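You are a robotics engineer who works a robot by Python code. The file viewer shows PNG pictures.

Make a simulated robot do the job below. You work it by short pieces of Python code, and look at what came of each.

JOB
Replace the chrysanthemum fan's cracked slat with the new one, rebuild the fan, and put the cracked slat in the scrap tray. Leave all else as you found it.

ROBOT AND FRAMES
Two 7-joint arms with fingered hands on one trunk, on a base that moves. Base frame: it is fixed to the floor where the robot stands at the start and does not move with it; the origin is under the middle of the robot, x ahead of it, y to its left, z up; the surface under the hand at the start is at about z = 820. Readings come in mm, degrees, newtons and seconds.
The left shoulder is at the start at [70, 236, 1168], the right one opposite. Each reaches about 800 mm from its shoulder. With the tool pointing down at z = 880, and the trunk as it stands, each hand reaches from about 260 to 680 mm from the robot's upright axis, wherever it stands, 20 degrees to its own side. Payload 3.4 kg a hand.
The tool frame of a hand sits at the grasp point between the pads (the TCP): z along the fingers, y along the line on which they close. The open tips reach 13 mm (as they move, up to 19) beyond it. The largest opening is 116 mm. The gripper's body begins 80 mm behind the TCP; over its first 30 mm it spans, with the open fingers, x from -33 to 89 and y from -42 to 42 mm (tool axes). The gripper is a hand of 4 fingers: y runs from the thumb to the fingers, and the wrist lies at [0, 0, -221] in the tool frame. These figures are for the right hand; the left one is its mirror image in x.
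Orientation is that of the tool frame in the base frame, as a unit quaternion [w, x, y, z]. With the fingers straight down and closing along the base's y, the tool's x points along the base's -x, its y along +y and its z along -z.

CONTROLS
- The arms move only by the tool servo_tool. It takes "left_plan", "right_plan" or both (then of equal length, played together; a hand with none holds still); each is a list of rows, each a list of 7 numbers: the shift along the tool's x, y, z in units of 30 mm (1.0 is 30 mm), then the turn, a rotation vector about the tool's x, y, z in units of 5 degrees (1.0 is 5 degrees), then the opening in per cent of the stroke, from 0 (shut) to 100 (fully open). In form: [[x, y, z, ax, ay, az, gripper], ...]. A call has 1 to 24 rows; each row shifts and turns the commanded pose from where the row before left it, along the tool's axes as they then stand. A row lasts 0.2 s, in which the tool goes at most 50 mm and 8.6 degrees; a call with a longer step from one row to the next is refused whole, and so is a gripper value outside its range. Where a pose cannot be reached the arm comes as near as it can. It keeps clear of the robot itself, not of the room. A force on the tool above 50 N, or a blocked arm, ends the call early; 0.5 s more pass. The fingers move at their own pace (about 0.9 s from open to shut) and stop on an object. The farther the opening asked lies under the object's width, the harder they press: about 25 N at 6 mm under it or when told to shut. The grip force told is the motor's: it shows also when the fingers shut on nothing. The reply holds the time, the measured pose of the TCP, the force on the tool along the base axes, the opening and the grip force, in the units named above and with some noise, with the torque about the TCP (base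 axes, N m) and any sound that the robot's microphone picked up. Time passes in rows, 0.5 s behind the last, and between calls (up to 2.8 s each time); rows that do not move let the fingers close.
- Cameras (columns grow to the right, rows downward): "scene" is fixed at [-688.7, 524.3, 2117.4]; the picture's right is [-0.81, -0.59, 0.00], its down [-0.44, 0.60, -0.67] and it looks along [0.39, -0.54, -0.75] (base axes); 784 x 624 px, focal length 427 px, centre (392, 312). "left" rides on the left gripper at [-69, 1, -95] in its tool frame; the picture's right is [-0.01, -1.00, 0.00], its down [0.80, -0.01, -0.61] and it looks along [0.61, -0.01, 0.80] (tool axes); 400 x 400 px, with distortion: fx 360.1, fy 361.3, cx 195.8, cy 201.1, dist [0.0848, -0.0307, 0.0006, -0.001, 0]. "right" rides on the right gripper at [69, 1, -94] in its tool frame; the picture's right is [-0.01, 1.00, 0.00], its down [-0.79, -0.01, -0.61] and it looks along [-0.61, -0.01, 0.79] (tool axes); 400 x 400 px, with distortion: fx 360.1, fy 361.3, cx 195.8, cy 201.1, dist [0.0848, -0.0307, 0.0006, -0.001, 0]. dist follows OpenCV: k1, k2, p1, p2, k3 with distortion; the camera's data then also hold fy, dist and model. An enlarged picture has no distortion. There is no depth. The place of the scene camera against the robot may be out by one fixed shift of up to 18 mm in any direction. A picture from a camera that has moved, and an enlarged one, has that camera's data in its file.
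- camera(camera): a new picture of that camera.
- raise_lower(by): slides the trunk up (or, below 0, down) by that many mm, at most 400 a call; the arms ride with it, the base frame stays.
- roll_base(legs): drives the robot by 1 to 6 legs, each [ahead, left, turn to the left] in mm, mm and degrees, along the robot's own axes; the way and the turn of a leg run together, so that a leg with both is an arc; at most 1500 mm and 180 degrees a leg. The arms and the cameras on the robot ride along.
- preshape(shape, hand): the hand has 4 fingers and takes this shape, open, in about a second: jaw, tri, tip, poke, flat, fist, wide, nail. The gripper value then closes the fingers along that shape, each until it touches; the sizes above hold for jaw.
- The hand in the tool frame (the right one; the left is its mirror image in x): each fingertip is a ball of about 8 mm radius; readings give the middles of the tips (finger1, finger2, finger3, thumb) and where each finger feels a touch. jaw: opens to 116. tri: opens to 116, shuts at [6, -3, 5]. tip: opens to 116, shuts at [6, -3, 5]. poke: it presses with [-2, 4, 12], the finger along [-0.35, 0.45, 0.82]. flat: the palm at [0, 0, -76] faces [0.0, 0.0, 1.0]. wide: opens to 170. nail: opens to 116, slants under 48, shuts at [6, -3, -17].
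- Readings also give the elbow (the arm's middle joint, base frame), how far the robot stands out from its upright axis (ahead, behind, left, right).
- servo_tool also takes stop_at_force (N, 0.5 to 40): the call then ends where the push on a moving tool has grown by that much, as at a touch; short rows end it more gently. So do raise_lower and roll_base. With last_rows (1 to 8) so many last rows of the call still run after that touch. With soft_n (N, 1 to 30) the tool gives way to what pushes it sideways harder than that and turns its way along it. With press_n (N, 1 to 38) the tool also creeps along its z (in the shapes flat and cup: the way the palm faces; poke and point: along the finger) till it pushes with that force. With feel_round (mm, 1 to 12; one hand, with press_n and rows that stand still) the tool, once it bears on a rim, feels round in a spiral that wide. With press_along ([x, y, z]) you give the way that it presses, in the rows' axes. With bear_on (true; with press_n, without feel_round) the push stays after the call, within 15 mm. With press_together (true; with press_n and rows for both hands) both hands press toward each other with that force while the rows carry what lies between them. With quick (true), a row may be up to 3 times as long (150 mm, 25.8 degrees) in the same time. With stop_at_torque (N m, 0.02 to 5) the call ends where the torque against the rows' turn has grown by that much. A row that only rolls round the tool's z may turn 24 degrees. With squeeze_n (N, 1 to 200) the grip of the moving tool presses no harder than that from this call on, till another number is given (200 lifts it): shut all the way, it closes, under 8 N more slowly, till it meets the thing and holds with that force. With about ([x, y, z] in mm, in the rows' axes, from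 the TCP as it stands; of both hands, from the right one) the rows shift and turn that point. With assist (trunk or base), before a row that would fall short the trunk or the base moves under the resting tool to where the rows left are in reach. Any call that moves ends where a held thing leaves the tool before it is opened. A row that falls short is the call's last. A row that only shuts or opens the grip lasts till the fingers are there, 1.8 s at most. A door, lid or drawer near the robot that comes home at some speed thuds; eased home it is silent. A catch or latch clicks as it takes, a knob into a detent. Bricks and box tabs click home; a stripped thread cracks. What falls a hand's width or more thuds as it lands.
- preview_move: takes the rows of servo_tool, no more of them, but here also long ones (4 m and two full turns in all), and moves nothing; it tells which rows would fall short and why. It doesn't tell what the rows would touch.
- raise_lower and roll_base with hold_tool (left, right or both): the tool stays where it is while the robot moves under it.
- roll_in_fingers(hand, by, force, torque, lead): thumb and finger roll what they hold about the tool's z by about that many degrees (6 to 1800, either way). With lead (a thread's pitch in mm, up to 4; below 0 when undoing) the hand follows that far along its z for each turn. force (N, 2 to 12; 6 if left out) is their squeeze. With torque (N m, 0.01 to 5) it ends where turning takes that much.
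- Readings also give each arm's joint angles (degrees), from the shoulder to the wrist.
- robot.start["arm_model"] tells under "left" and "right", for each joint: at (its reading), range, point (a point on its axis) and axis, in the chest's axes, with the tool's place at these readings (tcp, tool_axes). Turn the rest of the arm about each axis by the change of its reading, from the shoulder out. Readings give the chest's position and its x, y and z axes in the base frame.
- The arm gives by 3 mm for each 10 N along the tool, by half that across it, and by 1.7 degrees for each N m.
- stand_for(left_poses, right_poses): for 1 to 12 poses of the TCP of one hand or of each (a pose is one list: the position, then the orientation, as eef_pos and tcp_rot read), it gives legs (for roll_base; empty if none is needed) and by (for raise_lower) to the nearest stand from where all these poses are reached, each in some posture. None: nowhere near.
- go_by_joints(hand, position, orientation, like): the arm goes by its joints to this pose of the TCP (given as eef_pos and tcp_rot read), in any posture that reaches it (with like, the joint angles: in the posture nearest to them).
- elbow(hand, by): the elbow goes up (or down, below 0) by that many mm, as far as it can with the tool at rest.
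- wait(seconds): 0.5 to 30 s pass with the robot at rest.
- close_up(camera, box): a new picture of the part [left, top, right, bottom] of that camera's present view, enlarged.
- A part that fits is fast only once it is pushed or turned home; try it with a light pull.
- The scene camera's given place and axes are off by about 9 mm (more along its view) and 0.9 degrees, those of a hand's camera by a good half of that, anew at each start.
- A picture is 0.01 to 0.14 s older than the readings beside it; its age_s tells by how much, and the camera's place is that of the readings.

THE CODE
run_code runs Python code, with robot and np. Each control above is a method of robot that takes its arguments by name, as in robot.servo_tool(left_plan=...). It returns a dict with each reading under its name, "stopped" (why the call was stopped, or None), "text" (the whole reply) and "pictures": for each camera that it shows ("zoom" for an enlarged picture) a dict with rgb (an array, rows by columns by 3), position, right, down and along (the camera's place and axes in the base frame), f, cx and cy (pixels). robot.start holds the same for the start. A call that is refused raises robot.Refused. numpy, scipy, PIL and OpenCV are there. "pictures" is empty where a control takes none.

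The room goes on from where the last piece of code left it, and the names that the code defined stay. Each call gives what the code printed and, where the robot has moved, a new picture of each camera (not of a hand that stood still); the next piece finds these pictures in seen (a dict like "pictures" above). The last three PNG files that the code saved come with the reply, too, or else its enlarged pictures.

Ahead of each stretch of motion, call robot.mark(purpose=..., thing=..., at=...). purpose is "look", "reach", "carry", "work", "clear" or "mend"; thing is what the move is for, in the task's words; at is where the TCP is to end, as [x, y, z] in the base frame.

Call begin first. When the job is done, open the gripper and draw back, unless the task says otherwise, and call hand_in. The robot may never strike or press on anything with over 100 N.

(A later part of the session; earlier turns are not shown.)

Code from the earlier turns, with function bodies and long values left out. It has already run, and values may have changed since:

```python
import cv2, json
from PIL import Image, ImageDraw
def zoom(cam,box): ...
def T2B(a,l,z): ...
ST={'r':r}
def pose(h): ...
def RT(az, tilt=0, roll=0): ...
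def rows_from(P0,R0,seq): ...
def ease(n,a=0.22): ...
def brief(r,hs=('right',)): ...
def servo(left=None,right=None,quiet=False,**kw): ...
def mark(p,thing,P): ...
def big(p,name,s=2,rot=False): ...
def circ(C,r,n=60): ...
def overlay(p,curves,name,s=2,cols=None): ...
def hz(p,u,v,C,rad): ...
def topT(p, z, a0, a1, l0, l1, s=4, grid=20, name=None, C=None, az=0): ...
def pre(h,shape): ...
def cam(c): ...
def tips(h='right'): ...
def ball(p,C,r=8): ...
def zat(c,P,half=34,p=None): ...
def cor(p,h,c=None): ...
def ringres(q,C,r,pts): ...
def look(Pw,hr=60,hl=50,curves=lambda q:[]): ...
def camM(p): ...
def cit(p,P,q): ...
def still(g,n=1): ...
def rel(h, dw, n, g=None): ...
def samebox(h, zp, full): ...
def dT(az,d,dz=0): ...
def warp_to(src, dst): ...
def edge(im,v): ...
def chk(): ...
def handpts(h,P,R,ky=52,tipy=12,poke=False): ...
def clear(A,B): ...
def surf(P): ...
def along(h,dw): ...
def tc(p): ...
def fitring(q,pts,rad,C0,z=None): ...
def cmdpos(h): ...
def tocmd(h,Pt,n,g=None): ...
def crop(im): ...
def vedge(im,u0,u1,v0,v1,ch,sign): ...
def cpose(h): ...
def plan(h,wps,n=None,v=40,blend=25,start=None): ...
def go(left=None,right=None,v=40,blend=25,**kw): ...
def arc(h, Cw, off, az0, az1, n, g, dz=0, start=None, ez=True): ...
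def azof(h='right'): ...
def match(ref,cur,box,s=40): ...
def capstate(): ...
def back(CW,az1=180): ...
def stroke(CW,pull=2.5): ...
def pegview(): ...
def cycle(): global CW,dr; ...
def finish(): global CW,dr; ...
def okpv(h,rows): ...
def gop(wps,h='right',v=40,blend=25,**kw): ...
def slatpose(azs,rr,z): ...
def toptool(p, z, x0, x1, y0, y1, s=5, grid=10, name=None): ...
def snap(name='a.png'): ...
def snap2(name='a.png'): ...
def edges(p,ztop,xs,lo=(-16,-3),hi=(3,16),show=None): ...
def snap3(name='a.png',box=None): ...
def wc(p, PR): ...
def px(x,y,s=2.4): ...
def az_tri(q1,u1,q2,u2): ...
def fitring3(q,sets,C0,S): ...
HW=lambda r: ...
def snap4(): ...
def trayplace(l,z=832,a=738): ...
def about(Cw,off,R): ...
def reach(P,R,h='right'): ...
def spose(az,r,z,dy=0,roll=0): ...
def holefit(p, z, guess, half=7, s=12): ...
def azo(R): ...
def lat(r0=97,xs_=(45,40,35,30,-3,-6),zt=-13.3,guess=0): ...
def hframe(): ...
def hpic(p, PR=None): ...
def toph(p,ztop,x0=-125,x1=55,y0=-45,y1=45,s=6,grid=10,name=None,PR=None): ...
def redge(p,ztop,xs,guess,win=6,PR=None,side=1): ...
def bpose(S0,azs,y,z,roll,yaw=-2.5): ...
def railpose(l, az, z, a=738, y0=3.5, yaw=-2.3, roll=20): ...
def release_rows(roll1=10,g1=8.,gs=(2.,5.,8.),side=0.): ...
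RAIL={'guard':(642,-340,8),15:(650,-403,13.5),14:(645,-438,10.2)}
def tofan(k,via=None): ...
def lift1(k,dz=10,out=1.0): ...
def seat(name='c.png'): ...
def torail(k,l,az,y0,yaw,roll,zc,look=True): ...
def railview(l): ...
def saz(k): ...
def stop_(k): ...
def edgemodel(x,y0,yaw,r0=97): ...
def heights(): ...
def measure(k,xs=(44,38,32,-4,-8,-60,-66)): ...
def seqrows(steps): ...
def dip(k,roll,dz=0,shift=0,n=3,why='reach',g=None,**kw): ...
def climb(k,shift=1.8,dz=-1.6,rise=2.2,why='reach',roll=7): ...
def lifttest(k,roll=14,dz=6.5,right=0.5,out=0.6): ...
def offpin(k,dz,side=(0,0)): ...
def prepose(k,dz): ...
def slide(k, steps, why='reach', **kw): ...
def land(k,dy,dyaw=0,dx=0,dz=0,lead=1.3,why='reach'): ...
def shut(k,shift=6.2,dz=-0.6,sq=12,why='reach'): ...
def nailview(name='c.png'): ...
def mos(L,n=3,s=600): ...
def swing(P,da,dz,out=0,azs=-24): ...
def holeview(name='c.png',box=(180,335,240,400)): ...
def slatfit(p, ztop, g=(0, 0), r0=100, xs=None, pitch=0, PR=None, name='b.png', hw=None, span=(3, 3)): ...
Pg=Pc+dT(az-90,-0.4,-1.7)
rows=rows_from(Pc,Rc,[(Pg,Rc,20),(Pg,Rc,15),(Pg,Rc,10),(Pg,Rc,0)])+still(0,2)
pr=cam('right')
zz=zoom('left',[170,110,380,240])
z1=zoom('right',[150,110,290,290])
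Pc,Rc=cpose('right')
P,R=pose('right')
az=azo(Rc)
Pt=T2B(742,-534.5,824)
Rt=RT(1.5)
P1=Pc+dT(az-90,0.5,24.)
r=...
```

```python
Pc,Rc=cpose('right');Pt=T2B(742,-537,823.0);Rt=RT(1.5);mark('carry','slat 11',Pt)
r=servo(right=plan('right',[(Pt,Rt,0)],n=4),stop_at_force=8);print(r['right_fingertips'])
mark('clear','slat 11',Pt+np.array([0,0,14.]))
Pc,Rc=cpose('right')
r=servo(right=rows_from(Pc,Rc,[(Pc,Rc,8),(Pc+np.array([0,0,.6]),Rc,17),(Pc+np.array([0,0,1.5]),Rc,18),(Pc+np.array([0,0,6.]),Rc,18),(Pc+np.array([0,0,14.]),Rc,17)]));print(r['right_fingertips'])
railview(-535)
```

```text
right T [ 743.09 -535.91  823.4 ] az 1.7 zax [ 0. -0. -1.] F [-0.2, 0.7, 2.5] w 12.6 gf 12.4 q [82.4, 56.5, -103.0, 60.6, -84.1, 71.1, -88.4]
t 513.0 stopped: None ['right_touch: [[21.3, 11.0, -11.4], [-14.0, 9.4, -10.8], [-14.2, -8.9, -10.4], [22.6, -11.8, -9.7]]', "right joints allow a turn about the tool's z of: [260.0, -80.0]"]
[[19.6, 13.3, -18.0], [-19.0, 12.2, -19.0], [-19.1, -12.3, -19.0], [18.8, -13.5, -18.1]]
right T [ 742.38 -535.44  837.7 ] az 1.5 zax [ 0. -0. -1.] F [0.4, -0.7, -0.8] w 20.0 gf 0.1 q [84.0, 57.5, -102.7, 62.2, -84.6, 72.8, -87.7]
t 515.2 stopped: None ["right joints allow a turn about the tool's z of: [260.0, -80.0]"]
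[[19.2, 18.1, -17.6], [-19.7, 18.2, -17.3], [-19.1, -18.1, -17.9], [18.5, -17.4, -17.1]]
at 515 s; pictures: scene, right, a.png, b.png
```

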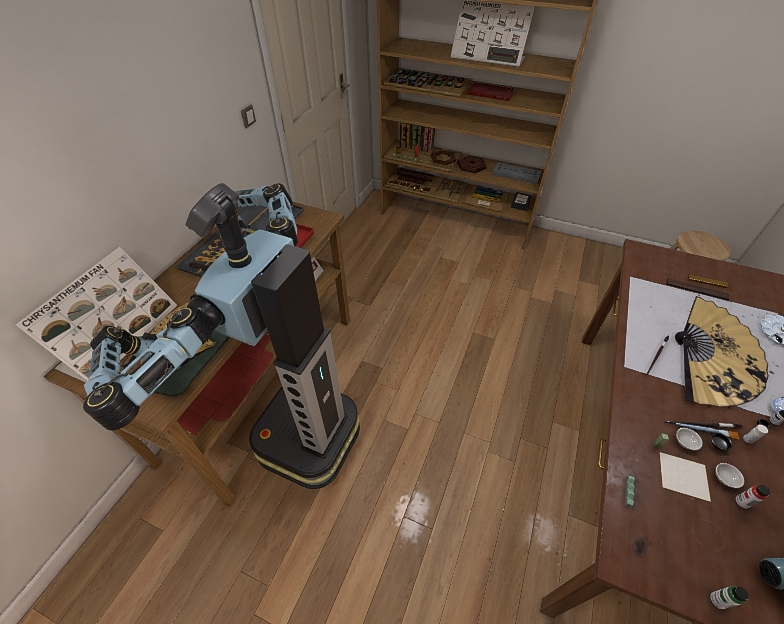

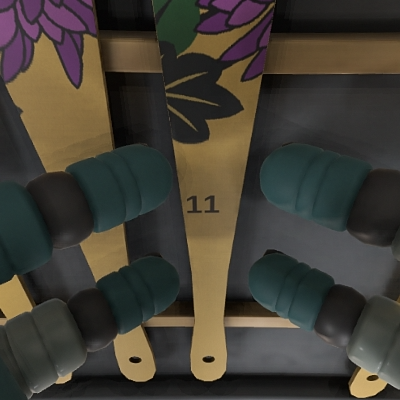

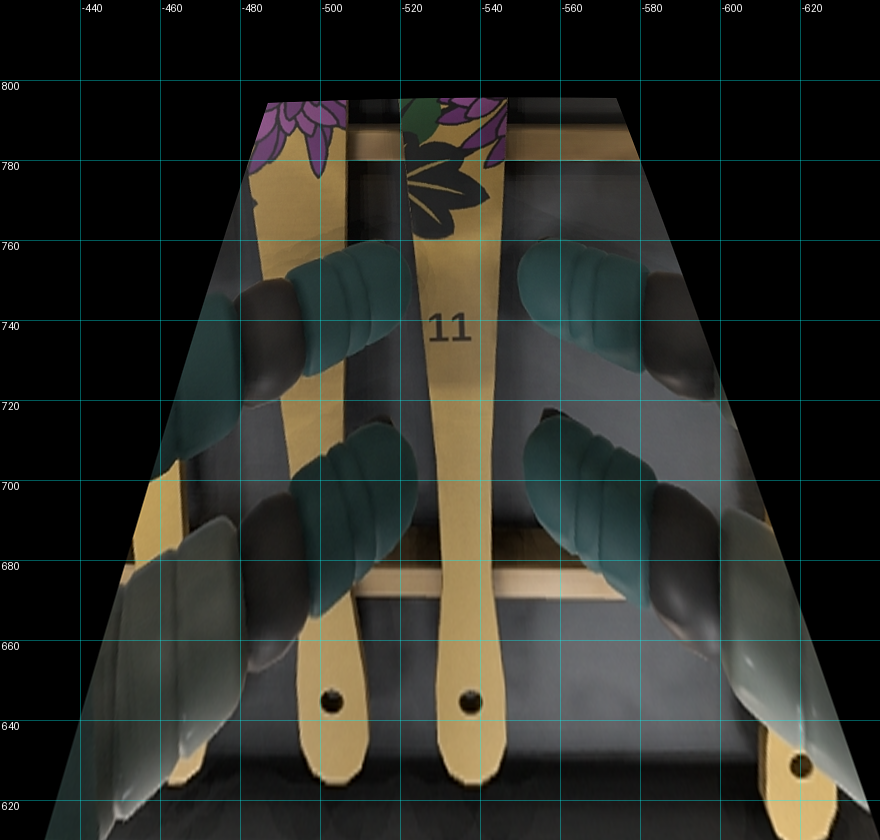

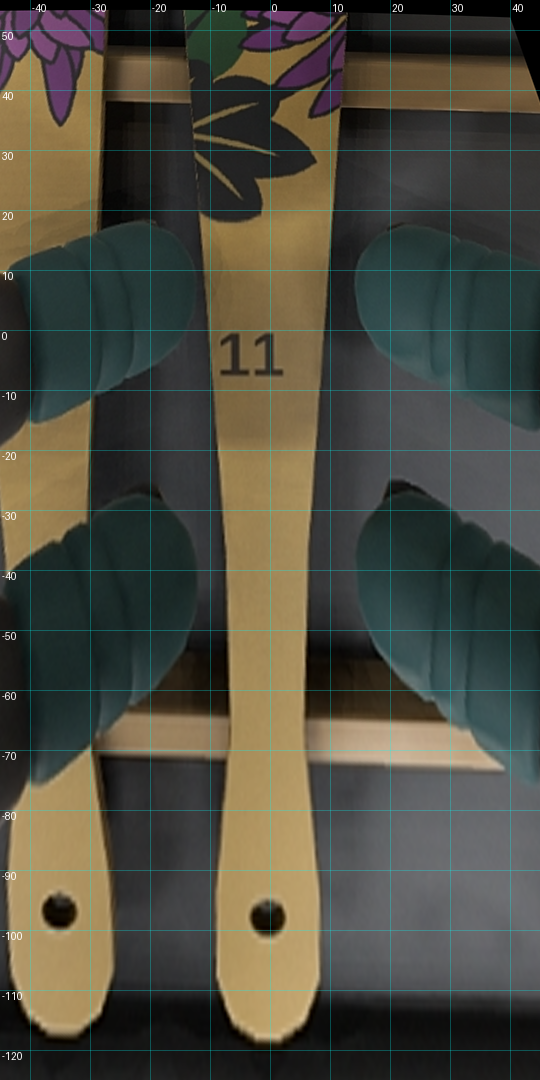

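```python
RAIL[11]=(644.5,-537.5,1.7);print(RAIL)
PIN4=T2B(461,25.8,0)
def hoverfan(k,az,dz=11,roll=6,g=16.5,r_=100,lat=0.7):
    Ph=PIN4+dT(az,r_,stop_(k)-11.85+dz)+dT(az-90,lat);Rh=RT(az,0,roll);P,R=cpose('right')
    mark('reach','slat %d'%k,Ph-np.array([0,0,dz]))
    return gop([(P+np.array([0,0,35.]),R,g),(T2B(640,-250,905),RT((azo(R)+az)/2,0,roll/2),g),(Ph+np.array([0,0,28.]),Rh,g),(Ph,Rh,g)],v=40,blend=35)
r=hoverfan(10,-15)
print(r['right_fingertips']);heights()
XH2=np.r_[np.arange(-66,-62,2),np.arange(-16,-6,2),np.arange(22,48,2)]
pr=cam('right');f=slatfit(pr,stop_(10),xs=XH2,g=(-1,0))
zz=zoom('left',[250,130,380,240]);Image.fromarray(cv2.resize(zz['rgb'][::-1,::-1],(800,800))).save('a.png')
```

```text
{'guard': (642, -340, 8), 15: (650, -403, 13.5), 14: (645, -438, 10.2), 13: (645, -464, 4.0), 12: (645, -503.5, 3.9), 11: (644.5, -537.5, 1.7)}
right T [557.07  -0.23 864.8 ] az -15.0 zax [ 0.    0.11 -0.99] F [-0.4, 0.3, 0.1] w 19.5 gf 0.0 q [86.6, 8.2, -101.7, 104.4, -98.9, 73.3, 22.3]
t 520.5 stopped: None ["right joints allow a turn about the tool's z of: [150.0, -190.0]"]
[[18.7, 17.1, -17.3], [-19.6, 16.8, -17.0], [-19.1, -18.1, -17.9], [18.5, -17.4, -17.1]]
tips (y,z): [(18.8, 880.2), (18.5, 879.9), (-16.1, 884.5), (-15.5, 883.6)]
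centre y0 1.68 yaw 0.07 width scale 0.982 score 42
at 521 s; pictures: scene, right, b.png, a.png
```

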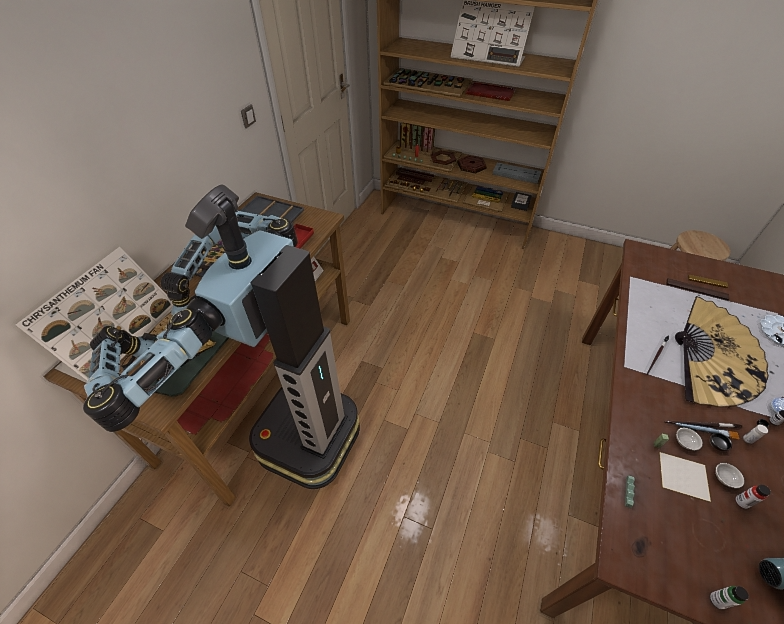

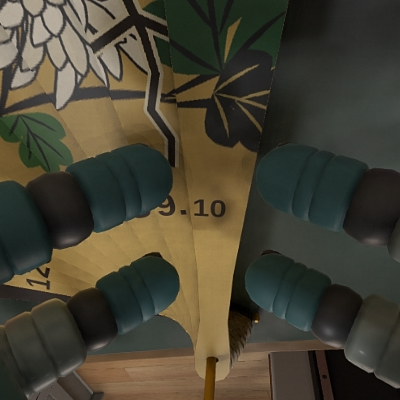

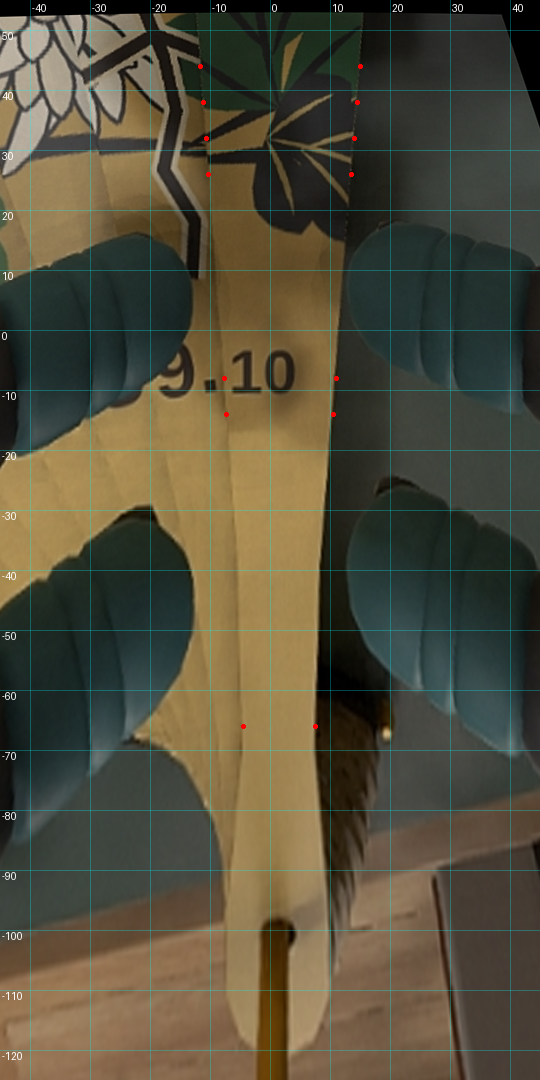

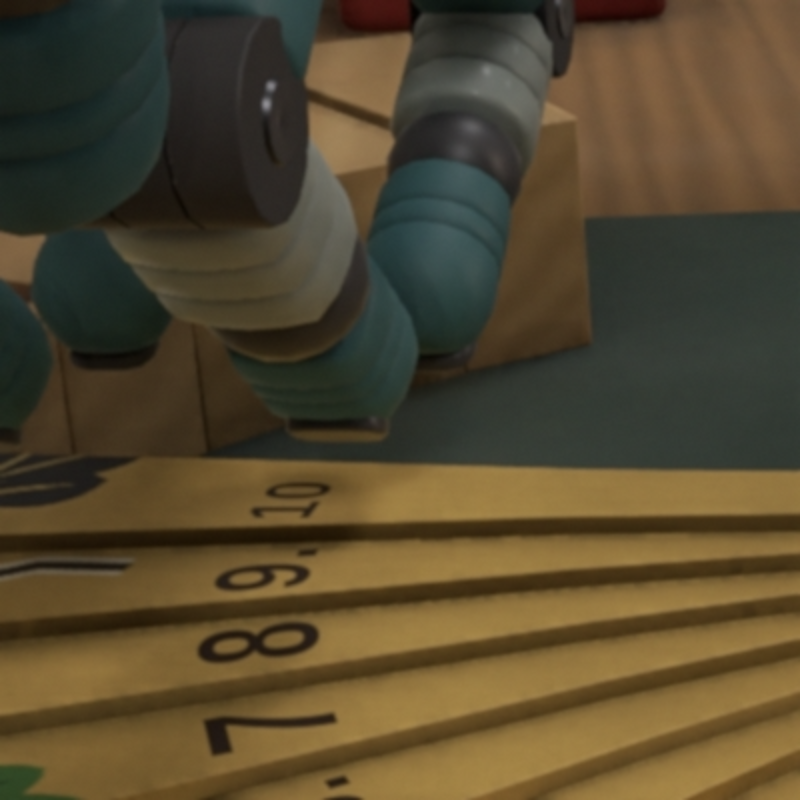

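```python
P,R=pose('right');az=azo(R);Pc=cmdpos('right');print('cmd-act',(Pc-P)@dT(az,1),(Pc-P)@dT(az-90,1),(Pc-P)[2])
Pt=P*np.array([1,1,0])+dT(az-90,2.0,848.6)+dT(az,-2.5);Rt=RT(az,0,6)
mark('reach','slat 10',Pt)
rows=rows_from(*cpose('right'),[(Pt+np.array([0,0,11.]),Rt,16.5),(Pt+np.array([0,0,6.]),Rt,16.5),(Pt+np.array([0,0,2.5]),Rt,16.5),(Pt,Rt,16.5)])
r=servo(right=rows,stop_at_force=8);print(r['right_fingertips']);heights()
XL2=np.r_[np.arange(-66,-60,2),np.arange(-12,-2,2),np.arange(28,48,2)]
pr=cam('right');f=slatfit(pr,stop_(10),xs=XL2,g=(0,0),r0=98)
zz=zoom('left',[250,130,380,240]);Image.fromarray(cv2.resize(zz['rgb'][::-1,::-1],(800,800))).save('a.png')
z1=zoom('right',[140,110,300,290]);Image.fromarray(cv2.resize(z1['rgb'],(900,900))).save('c.png')
P,R=pose('right');Pc=cmdpos('right');print('cmd-act',(Pc-P)@dT(az,1),(Pc-P)@dT(az-90,1),(Pc-P)[2])
```

```text
cmd-act 1.7350575863481585 0.056838045848646275 0.4299892169666464
right T [552.89  -0.11 848.1 ] az -14.9 zax [ 0.01  0.11 -0.99] F [0.9, -0.3, 2.6] w 19.9 gf 0.0 q [85.2, 8.0, -103.4, 104.3, -100.9, 71.9, 23.1]
t 521.8 stopped: None ['right_touch: [-, -, -, [18.9, -15.3, -9.6]]', "right joints allow a turn about the tool's z of: [150.0, -190.0]"]
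[[18.7, 17.1, -17.3], [-19.6, 16.8, -17.0], [-19.1, -18.1, -17.9], [19.4, -17.5, -17.8]]
tips (y,z): [(18.9, 863.5), (18.5, 863.2), (-16.1, 867.8), (-15.5, 867.7)]
centre y0 -0.64 yaw -0.40 width scale 1.021 score 41
cmd-act 1.17302762777535 0.7434369152750748 0.20667090953486422
at 522 s; pictures: scene, right, b.png, a.png, c.png
```

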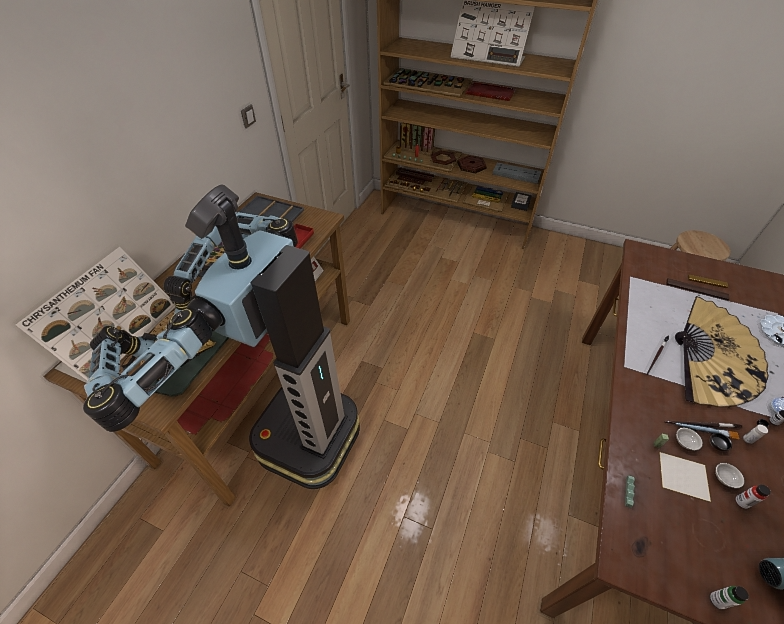

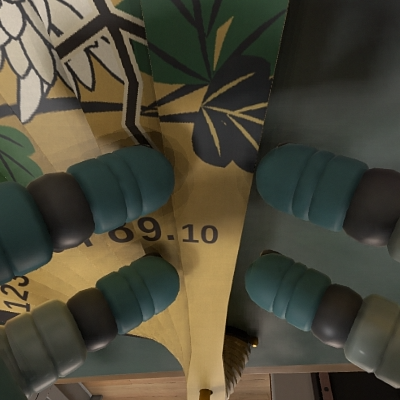

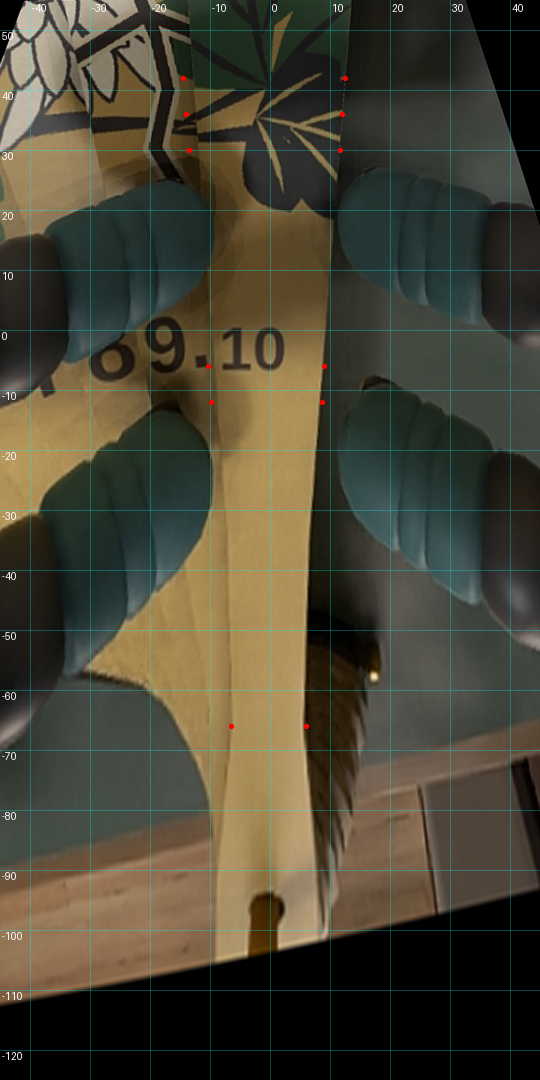

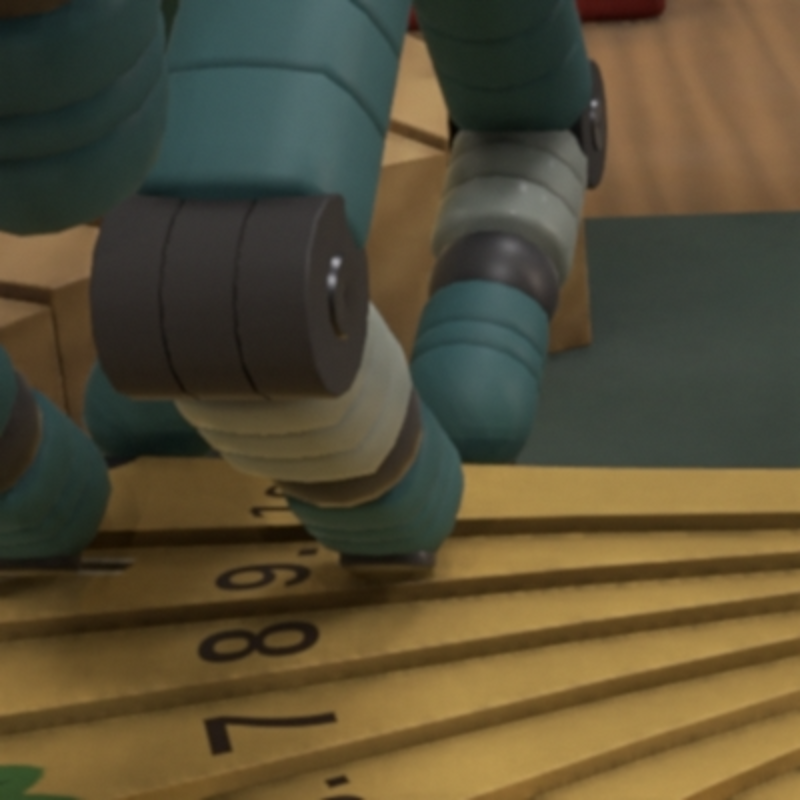

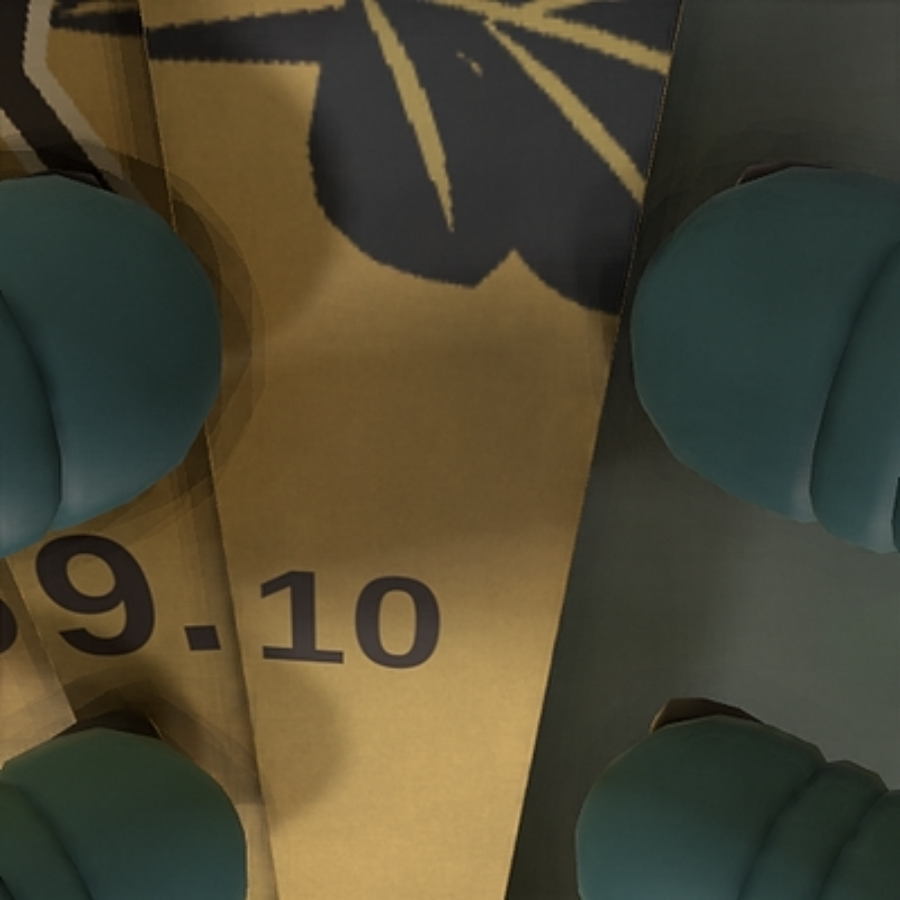

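```python
rows,P1=seqrows([(1.3,-0.3,6,13.5),(2.6,-0.6,6,10),(3.2,-0.9,6,5),(3.2,-1.0,6,0)])
mark('reach','slat 10',P1)
r=servo(right=rows+still(0,2),squeeze_n=12);print(r['right_fingertips']);heights()
pr=cam('right');toph(pr,860.8,name='b.png')
zz=zoom('left',[250,130,380,240]);Image.fromarray(cv2.resize(zz['rgb'][::-1,::-1],(800,800))).save('a.png')
z1=zoom('right',[140,110,300,290]);Image.fromarray(cv2.resize(z1['rgb'],(900,900))).save('c.png')
P,R=pose('right');Pc=cmdpos('right');print('cmd-act',(Pc-P)@dT(az,1),(Pc-P)@dT(az-90,1),(Pc-P)[2])
```

```text
right T [554.23   0.82 848.4 ] az -15.0 zax [ 0.    0.1  -0.99] F [1.0, -3.1, 5.1] w 14.1 gf 11.3 q [85.1, 7.4, -103.2, 103.5, -100.3, 72.3, 22.7]
t 523.4 stopped: None ['right_touch: [[20.5, 10.3, -12.8], [-15.1, 8.3, -11.9], [-13.6, -8.9, -11.5], [21.7, -12.0, -9.9]]', "right joints allow a turn about the tool's z of: [150.0, -190.0]"]
[[18.6, 13.4, -19.7], [-18.8, 10.3, -20.5], [-19.3, -13.1, -19.4], [19.1, -14.8, -18.4]]
tips (y,z): [(15.3, 866.6), (12.3, 867.8), (-11.1, 869.1), (-12.9, 868.1)]
cmd-act -0.18200418297346685 -0.942200992442085 -1.4077144252969447
at 523 s; pictures: scene, right, b.png, a.png, c.png
```

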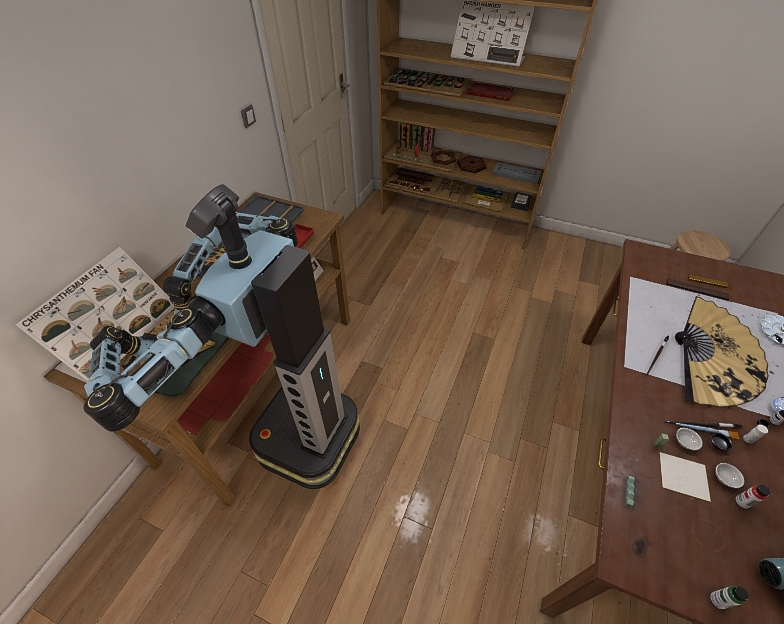

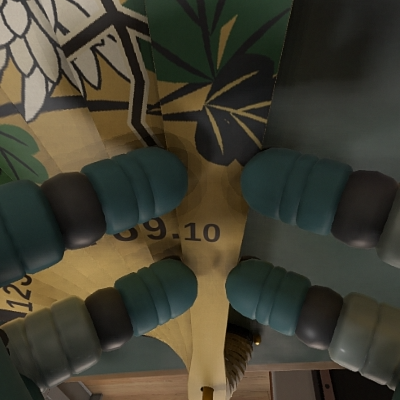

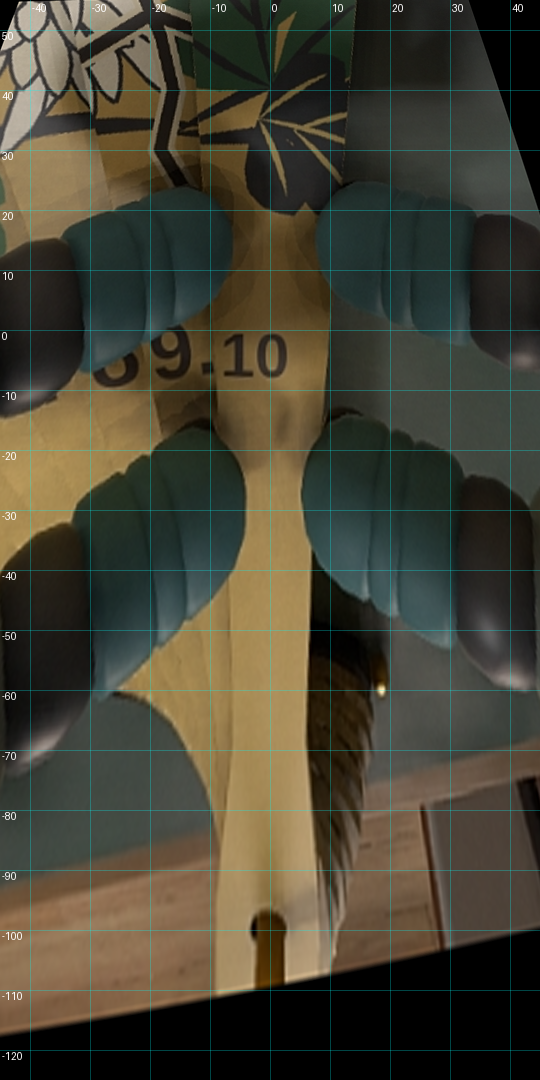

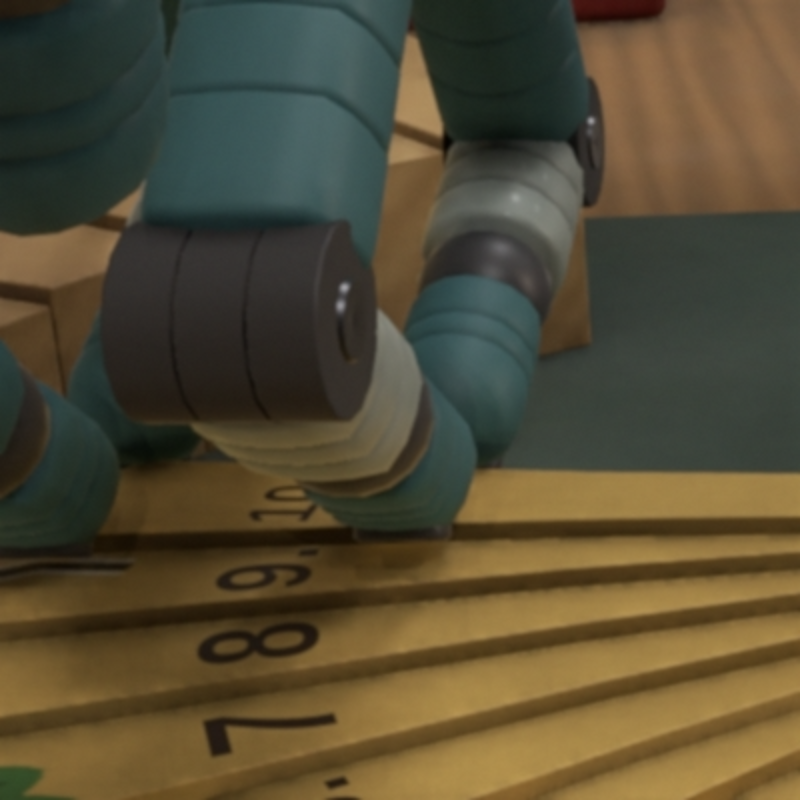

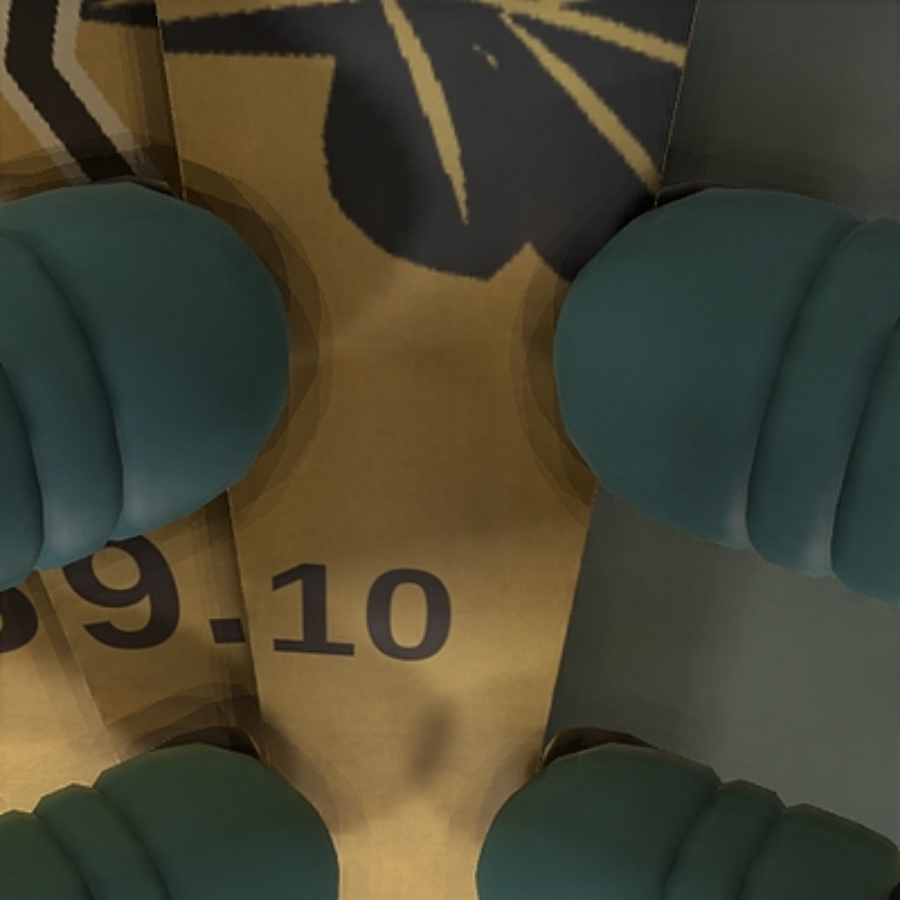

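```python
Pc,Rc=cpose('right');P,R=pose('right');az=azo(Rc)
Pt=P+dT(az-90,0.7,10.)
mark('carry','slat 10',Pt)
r=servo(right=plan('right',[(Pt,RT(az,0,6),0)],n=4),stop_at_force=12);print(r['right_fingertips']);heights()
holeview(box=(180,350,240,400))
zz=zoom('left',[170,110,380,240]);Image.fromarray(cv2.resize(zz['rgb'][::-1,::-1],(800,800))).save('a.png')
z1=zoom('right',[140,110,300,290]);Image.fromarray(cv2.resize(z1['rgb'],(900,900))).save('b.png')
```

```text
right T [553.26   0.62 856.8 ] az -15.0 zax [ 0.    0.11 -0.99] F [0.9, 0.1, -0.4] w 13.3 gf 12.2 q [86.0, 8.0, -102.4, 104.7, -99.9, 72.9, 23.1]
t 524.6 stopped: None ['right_touch: [[21.0, 11.6, -11.0], [-13.8, 8.2, -11.1], [-13.9, -9.9, -11.3], [22.4, -11.8, -9.8]]', "right joints allow a turn about the tool's z of: [150.0, -190.0]"]
[[18.6, 13.4, -19.7], [-18.9, 11.2, -19.4], [-19.3, -13.1, -19.4], [18.4, -14.2, -18.5]]
tips (y,z): [(15.4, 875.0), (13.2, 874.9), (-11.0, 877.5), (-12.2, 876.7)]
at 525 s; pictures: scene, right, c.png, a.png, b.png
```

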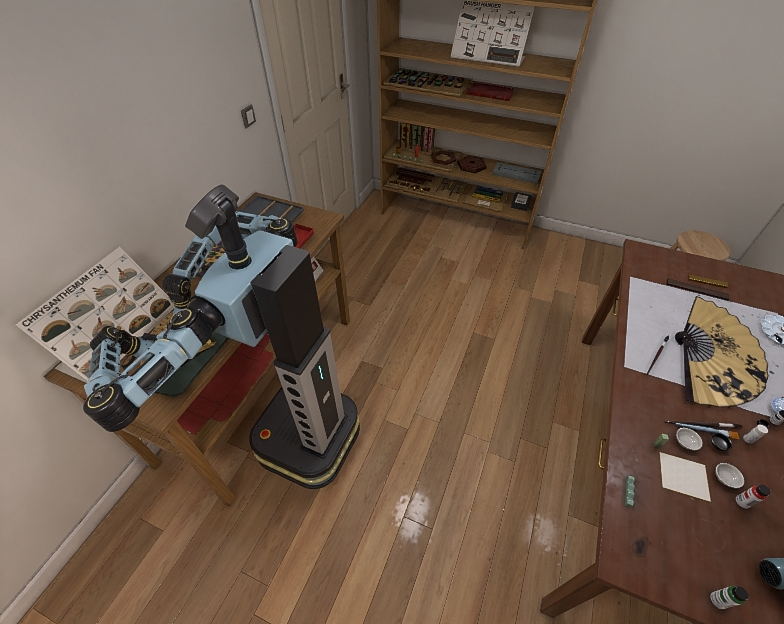

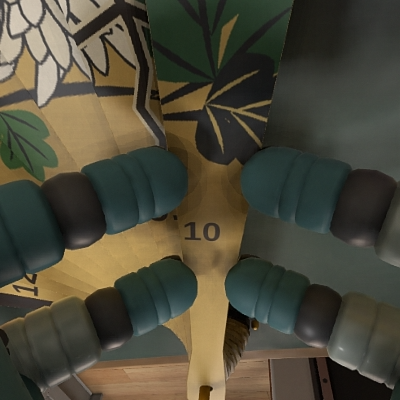

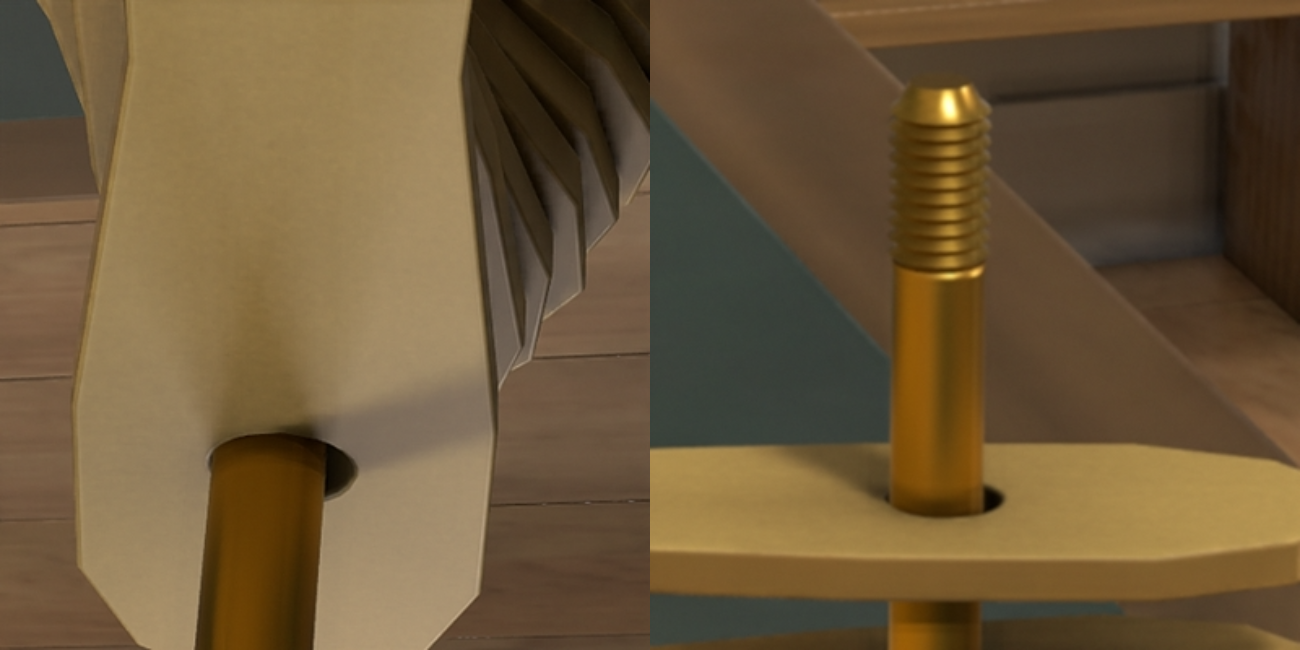

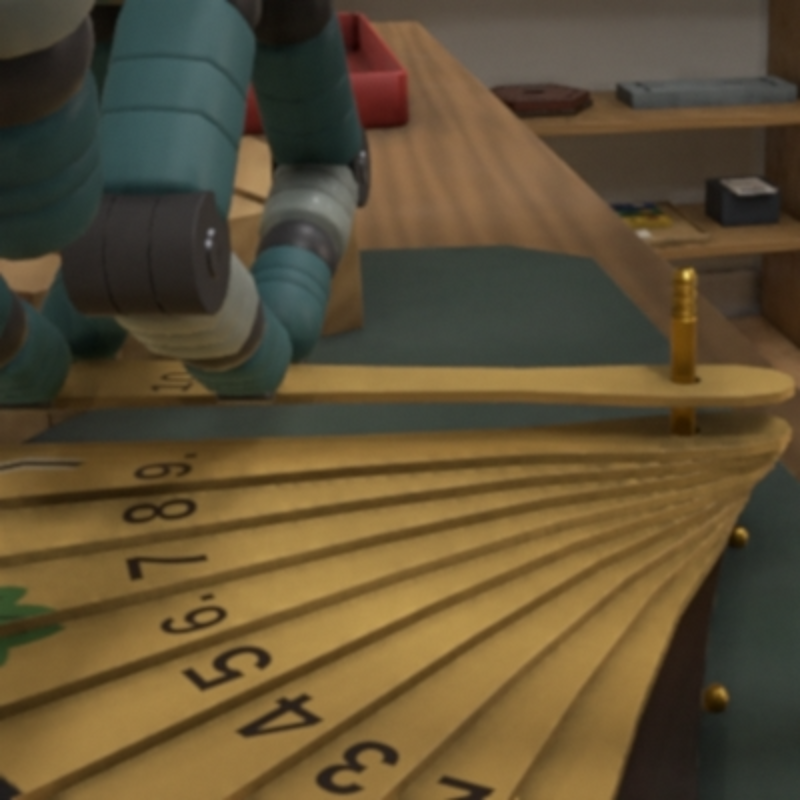

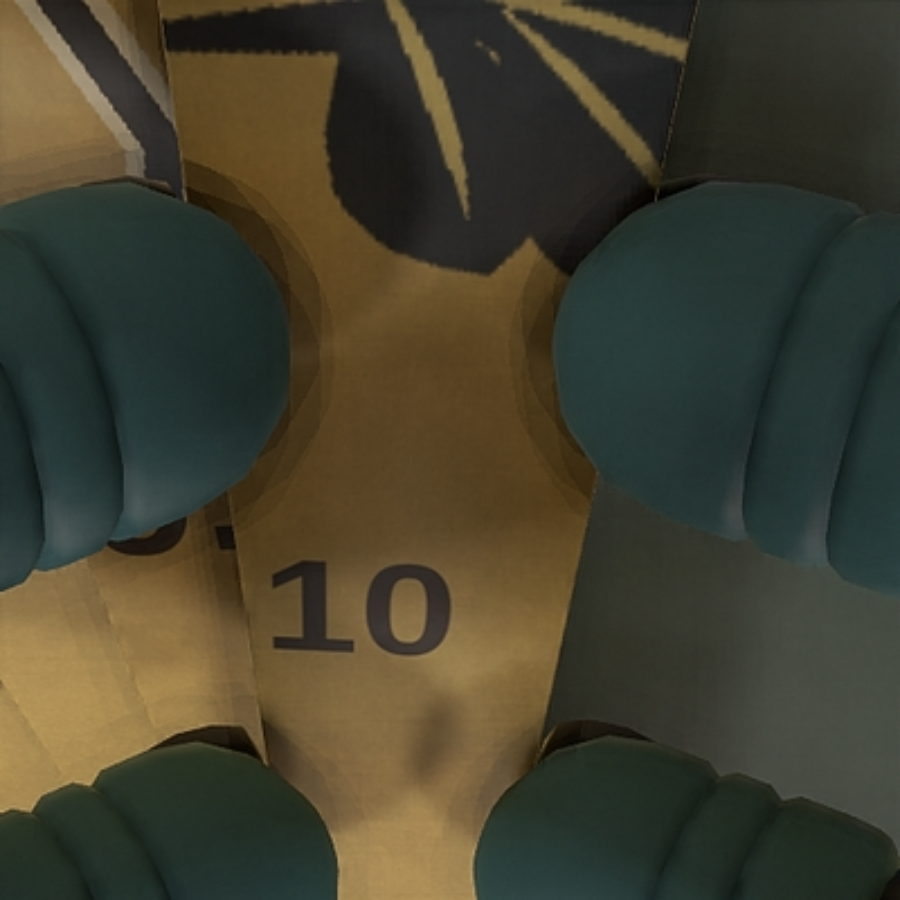

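```python
zA=zoom('right',[140,110,300,290])['rgb']
Pc,Rc=cpose('right');az=azo(Rc)
P1=Pc+dT(az-90,-0.5,15.)+dT(az,0.4);mark('carry','slat 10',P1)
r=servo(right=tocmd('right',P1,4),stop_at_force=8);print(r['right_fingertips'])
r=robot.wait(seconds=1.5);ST['r']=r
holeview(box=(180,350,240,400))
zB=zoom('right',[140,110,300,290])['rgb'];print(match(zA,zB,(115,240,210,300),20),match(zA,zB,(140,40,260,130),20))
Image.fromarray(np.hstack([cv2.resize(zA,(800,800)),cv2.resize(zB,(800,800))])).save('b.png')
```

```text
right T [553.78   1.12 873.2 ] az -15.0 zax [ 0.    0.1  -0.99] F [-0.2, 0.1, 0.4] w 13.3 gf 11.7 q [87.3, 8.2, -100.7, 105.3, -98.1, 74.4, 23.0]
t 526.0 stopped: None ['right_touch: [[21.4, 10.9, -12.4], [-13.4, 7.6, -10.9], [-14.5, -9.4, -11.1], [22.1, -12.5, -10.4]]', "right joints allow a turn about the tool's z of: [150.0, -190.0]"]
[[18.6, 13.4, -19.7], [-18.9, 11.2, -19.4], [-19.3, -13.1, -19.4], [18.4, -14.2, -18.5]]
(array([ 0.1 , -0.29]), 0.9845441579818726) (array([0.53, 0.06]), 0.9711655378341675)
at 527 s; pictures: scene, right, c.png, b.png
```

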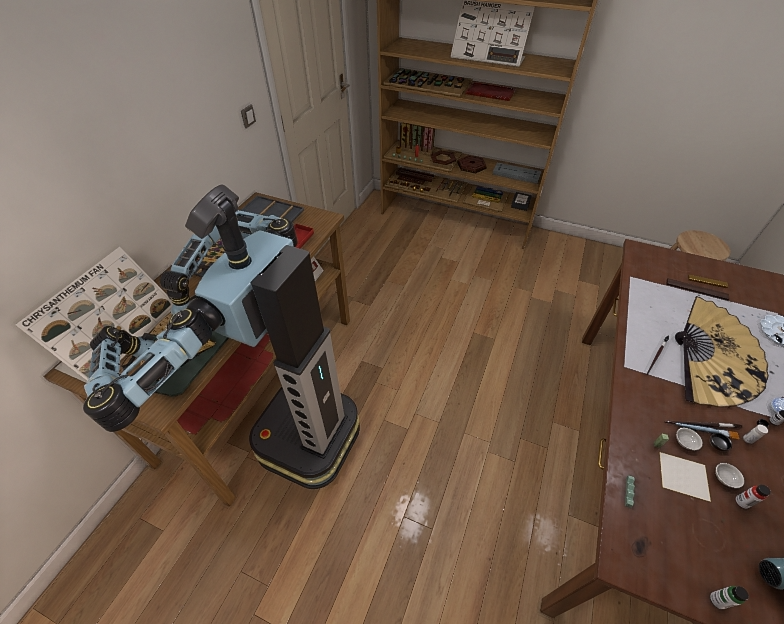

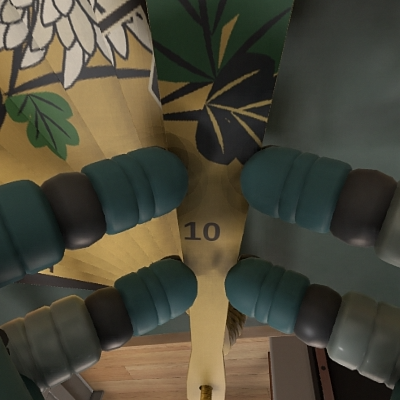

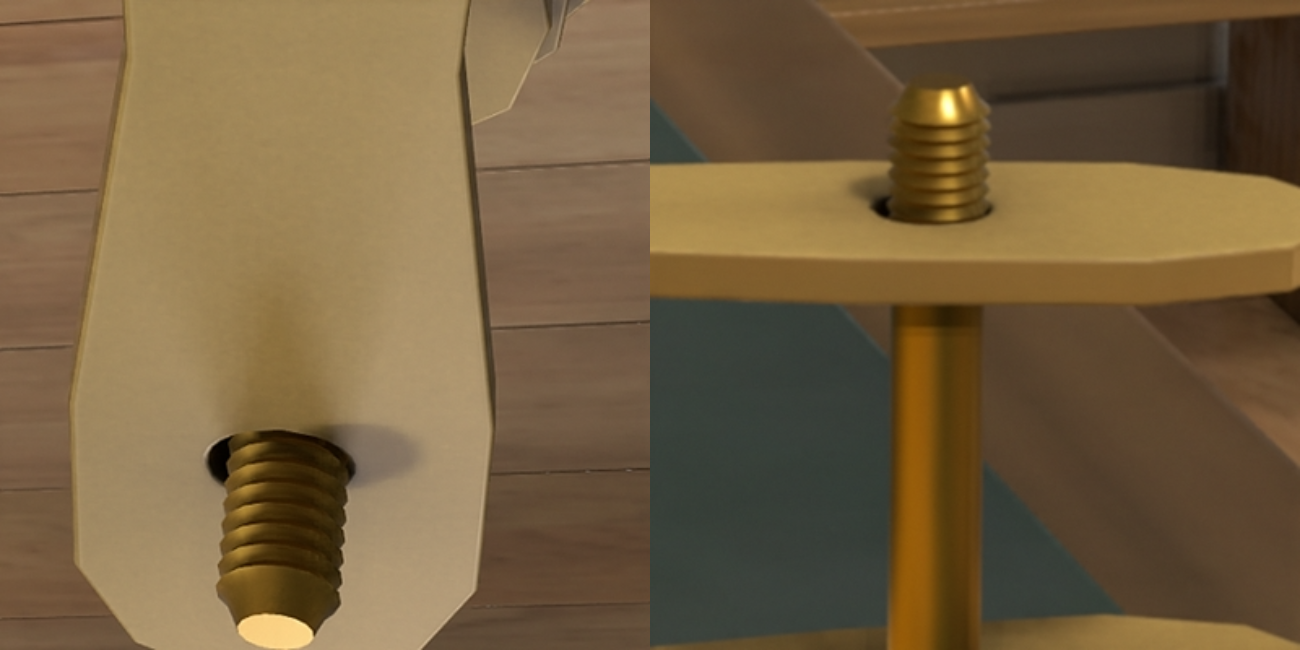

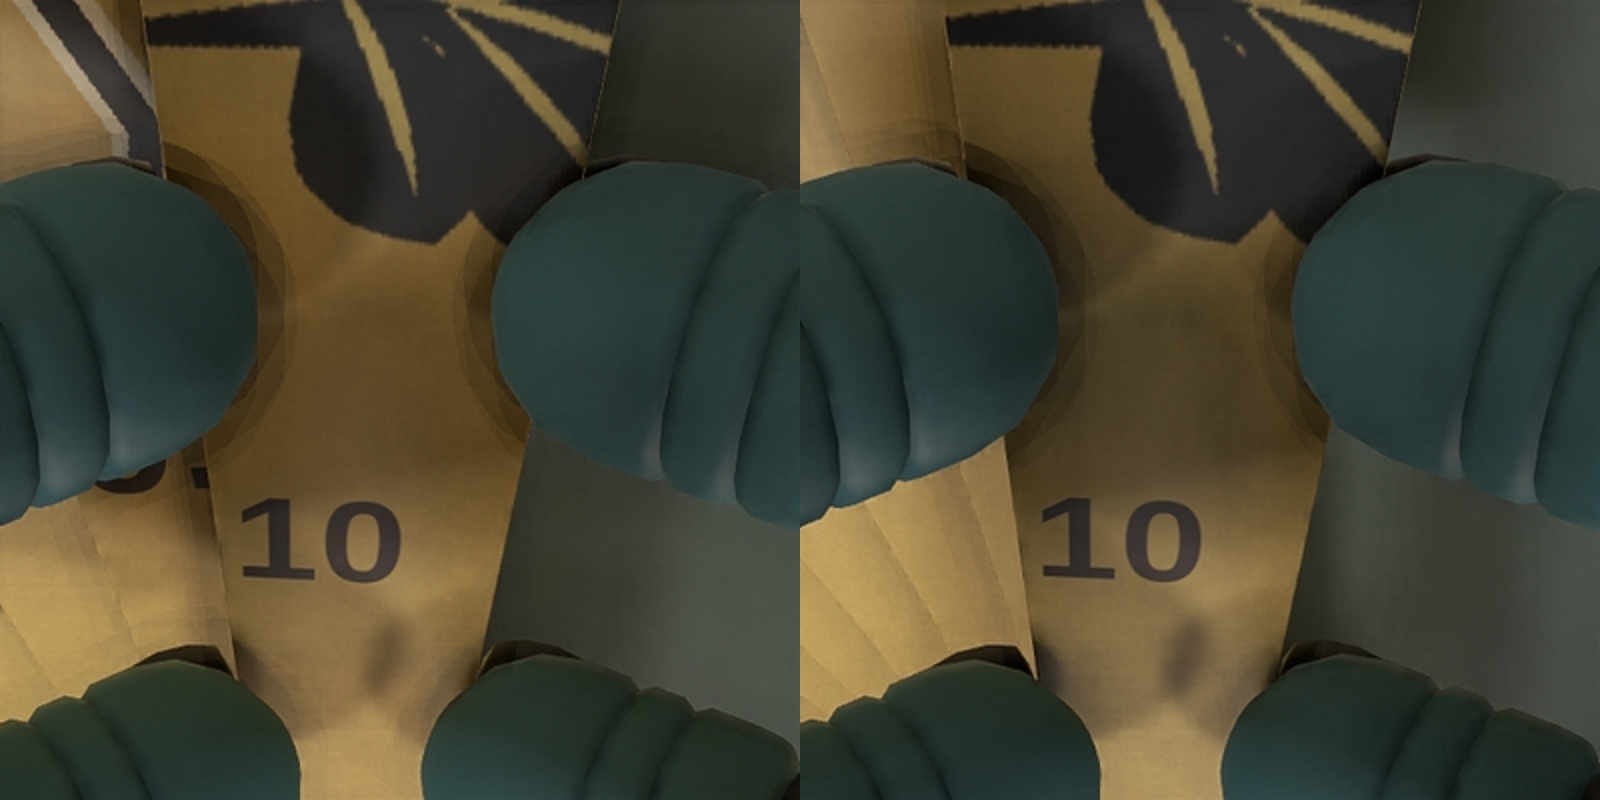

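```python
Pc,Rc=cpose('right');az=azo(Rc)
Pt=T2B(742,-573,824);Rt=RT(2.8,0,4);mark('carry','slat 10',Pt)
wp=[(Pc+np.array([0,0,32.]),Rc,0),(T2B(630,-150,918),RT(-12,0,5),0),(T2B(725,-525,880),RT(1,0,4),0),(Pt+np.array([0,0,12.]),Rt,0)]
rows0=tocmd('right',Pc+np.array([0,0,12.]),3)
rows=plan('right',wp,v=40,blend=14,start=(Pc+np.array([0,0,12.]),Rc));print(len(rows),okpv('right',rows0+rows))
r=servo(right=rows0+rows)
print(r['right_fingertips']);railview(-575)
```

```text
20 True
right T [ 741.4 -571.9  833.6] az 2.6 zax [-0.02  0.07 -1.  ] F [-0.5, 0.4, -0.3] w 13.3 gf 11.6 q [78.8, 56.1, -96.1, 49.5, -80.3, 74.8, -101.1]
t 533.2 stopped: None ['right_touch: [[20.6, 11.3, -11.1], [-14.1, 8.4, -10.8], [-14.4, -10.0, -11.0], [23.1, -12.6, -9.5]]', "right joints allow a turn about the tool's z of: [270.0, -70.0]"]
[[19.1, 14.7, -18.0], [-18.9, 11.2, -19.4], [-19.3, -13.1, -19.4], [18.4, -14.2, -18.5]]
at 533 s; pictures: scene, right, a.png, b.png
```

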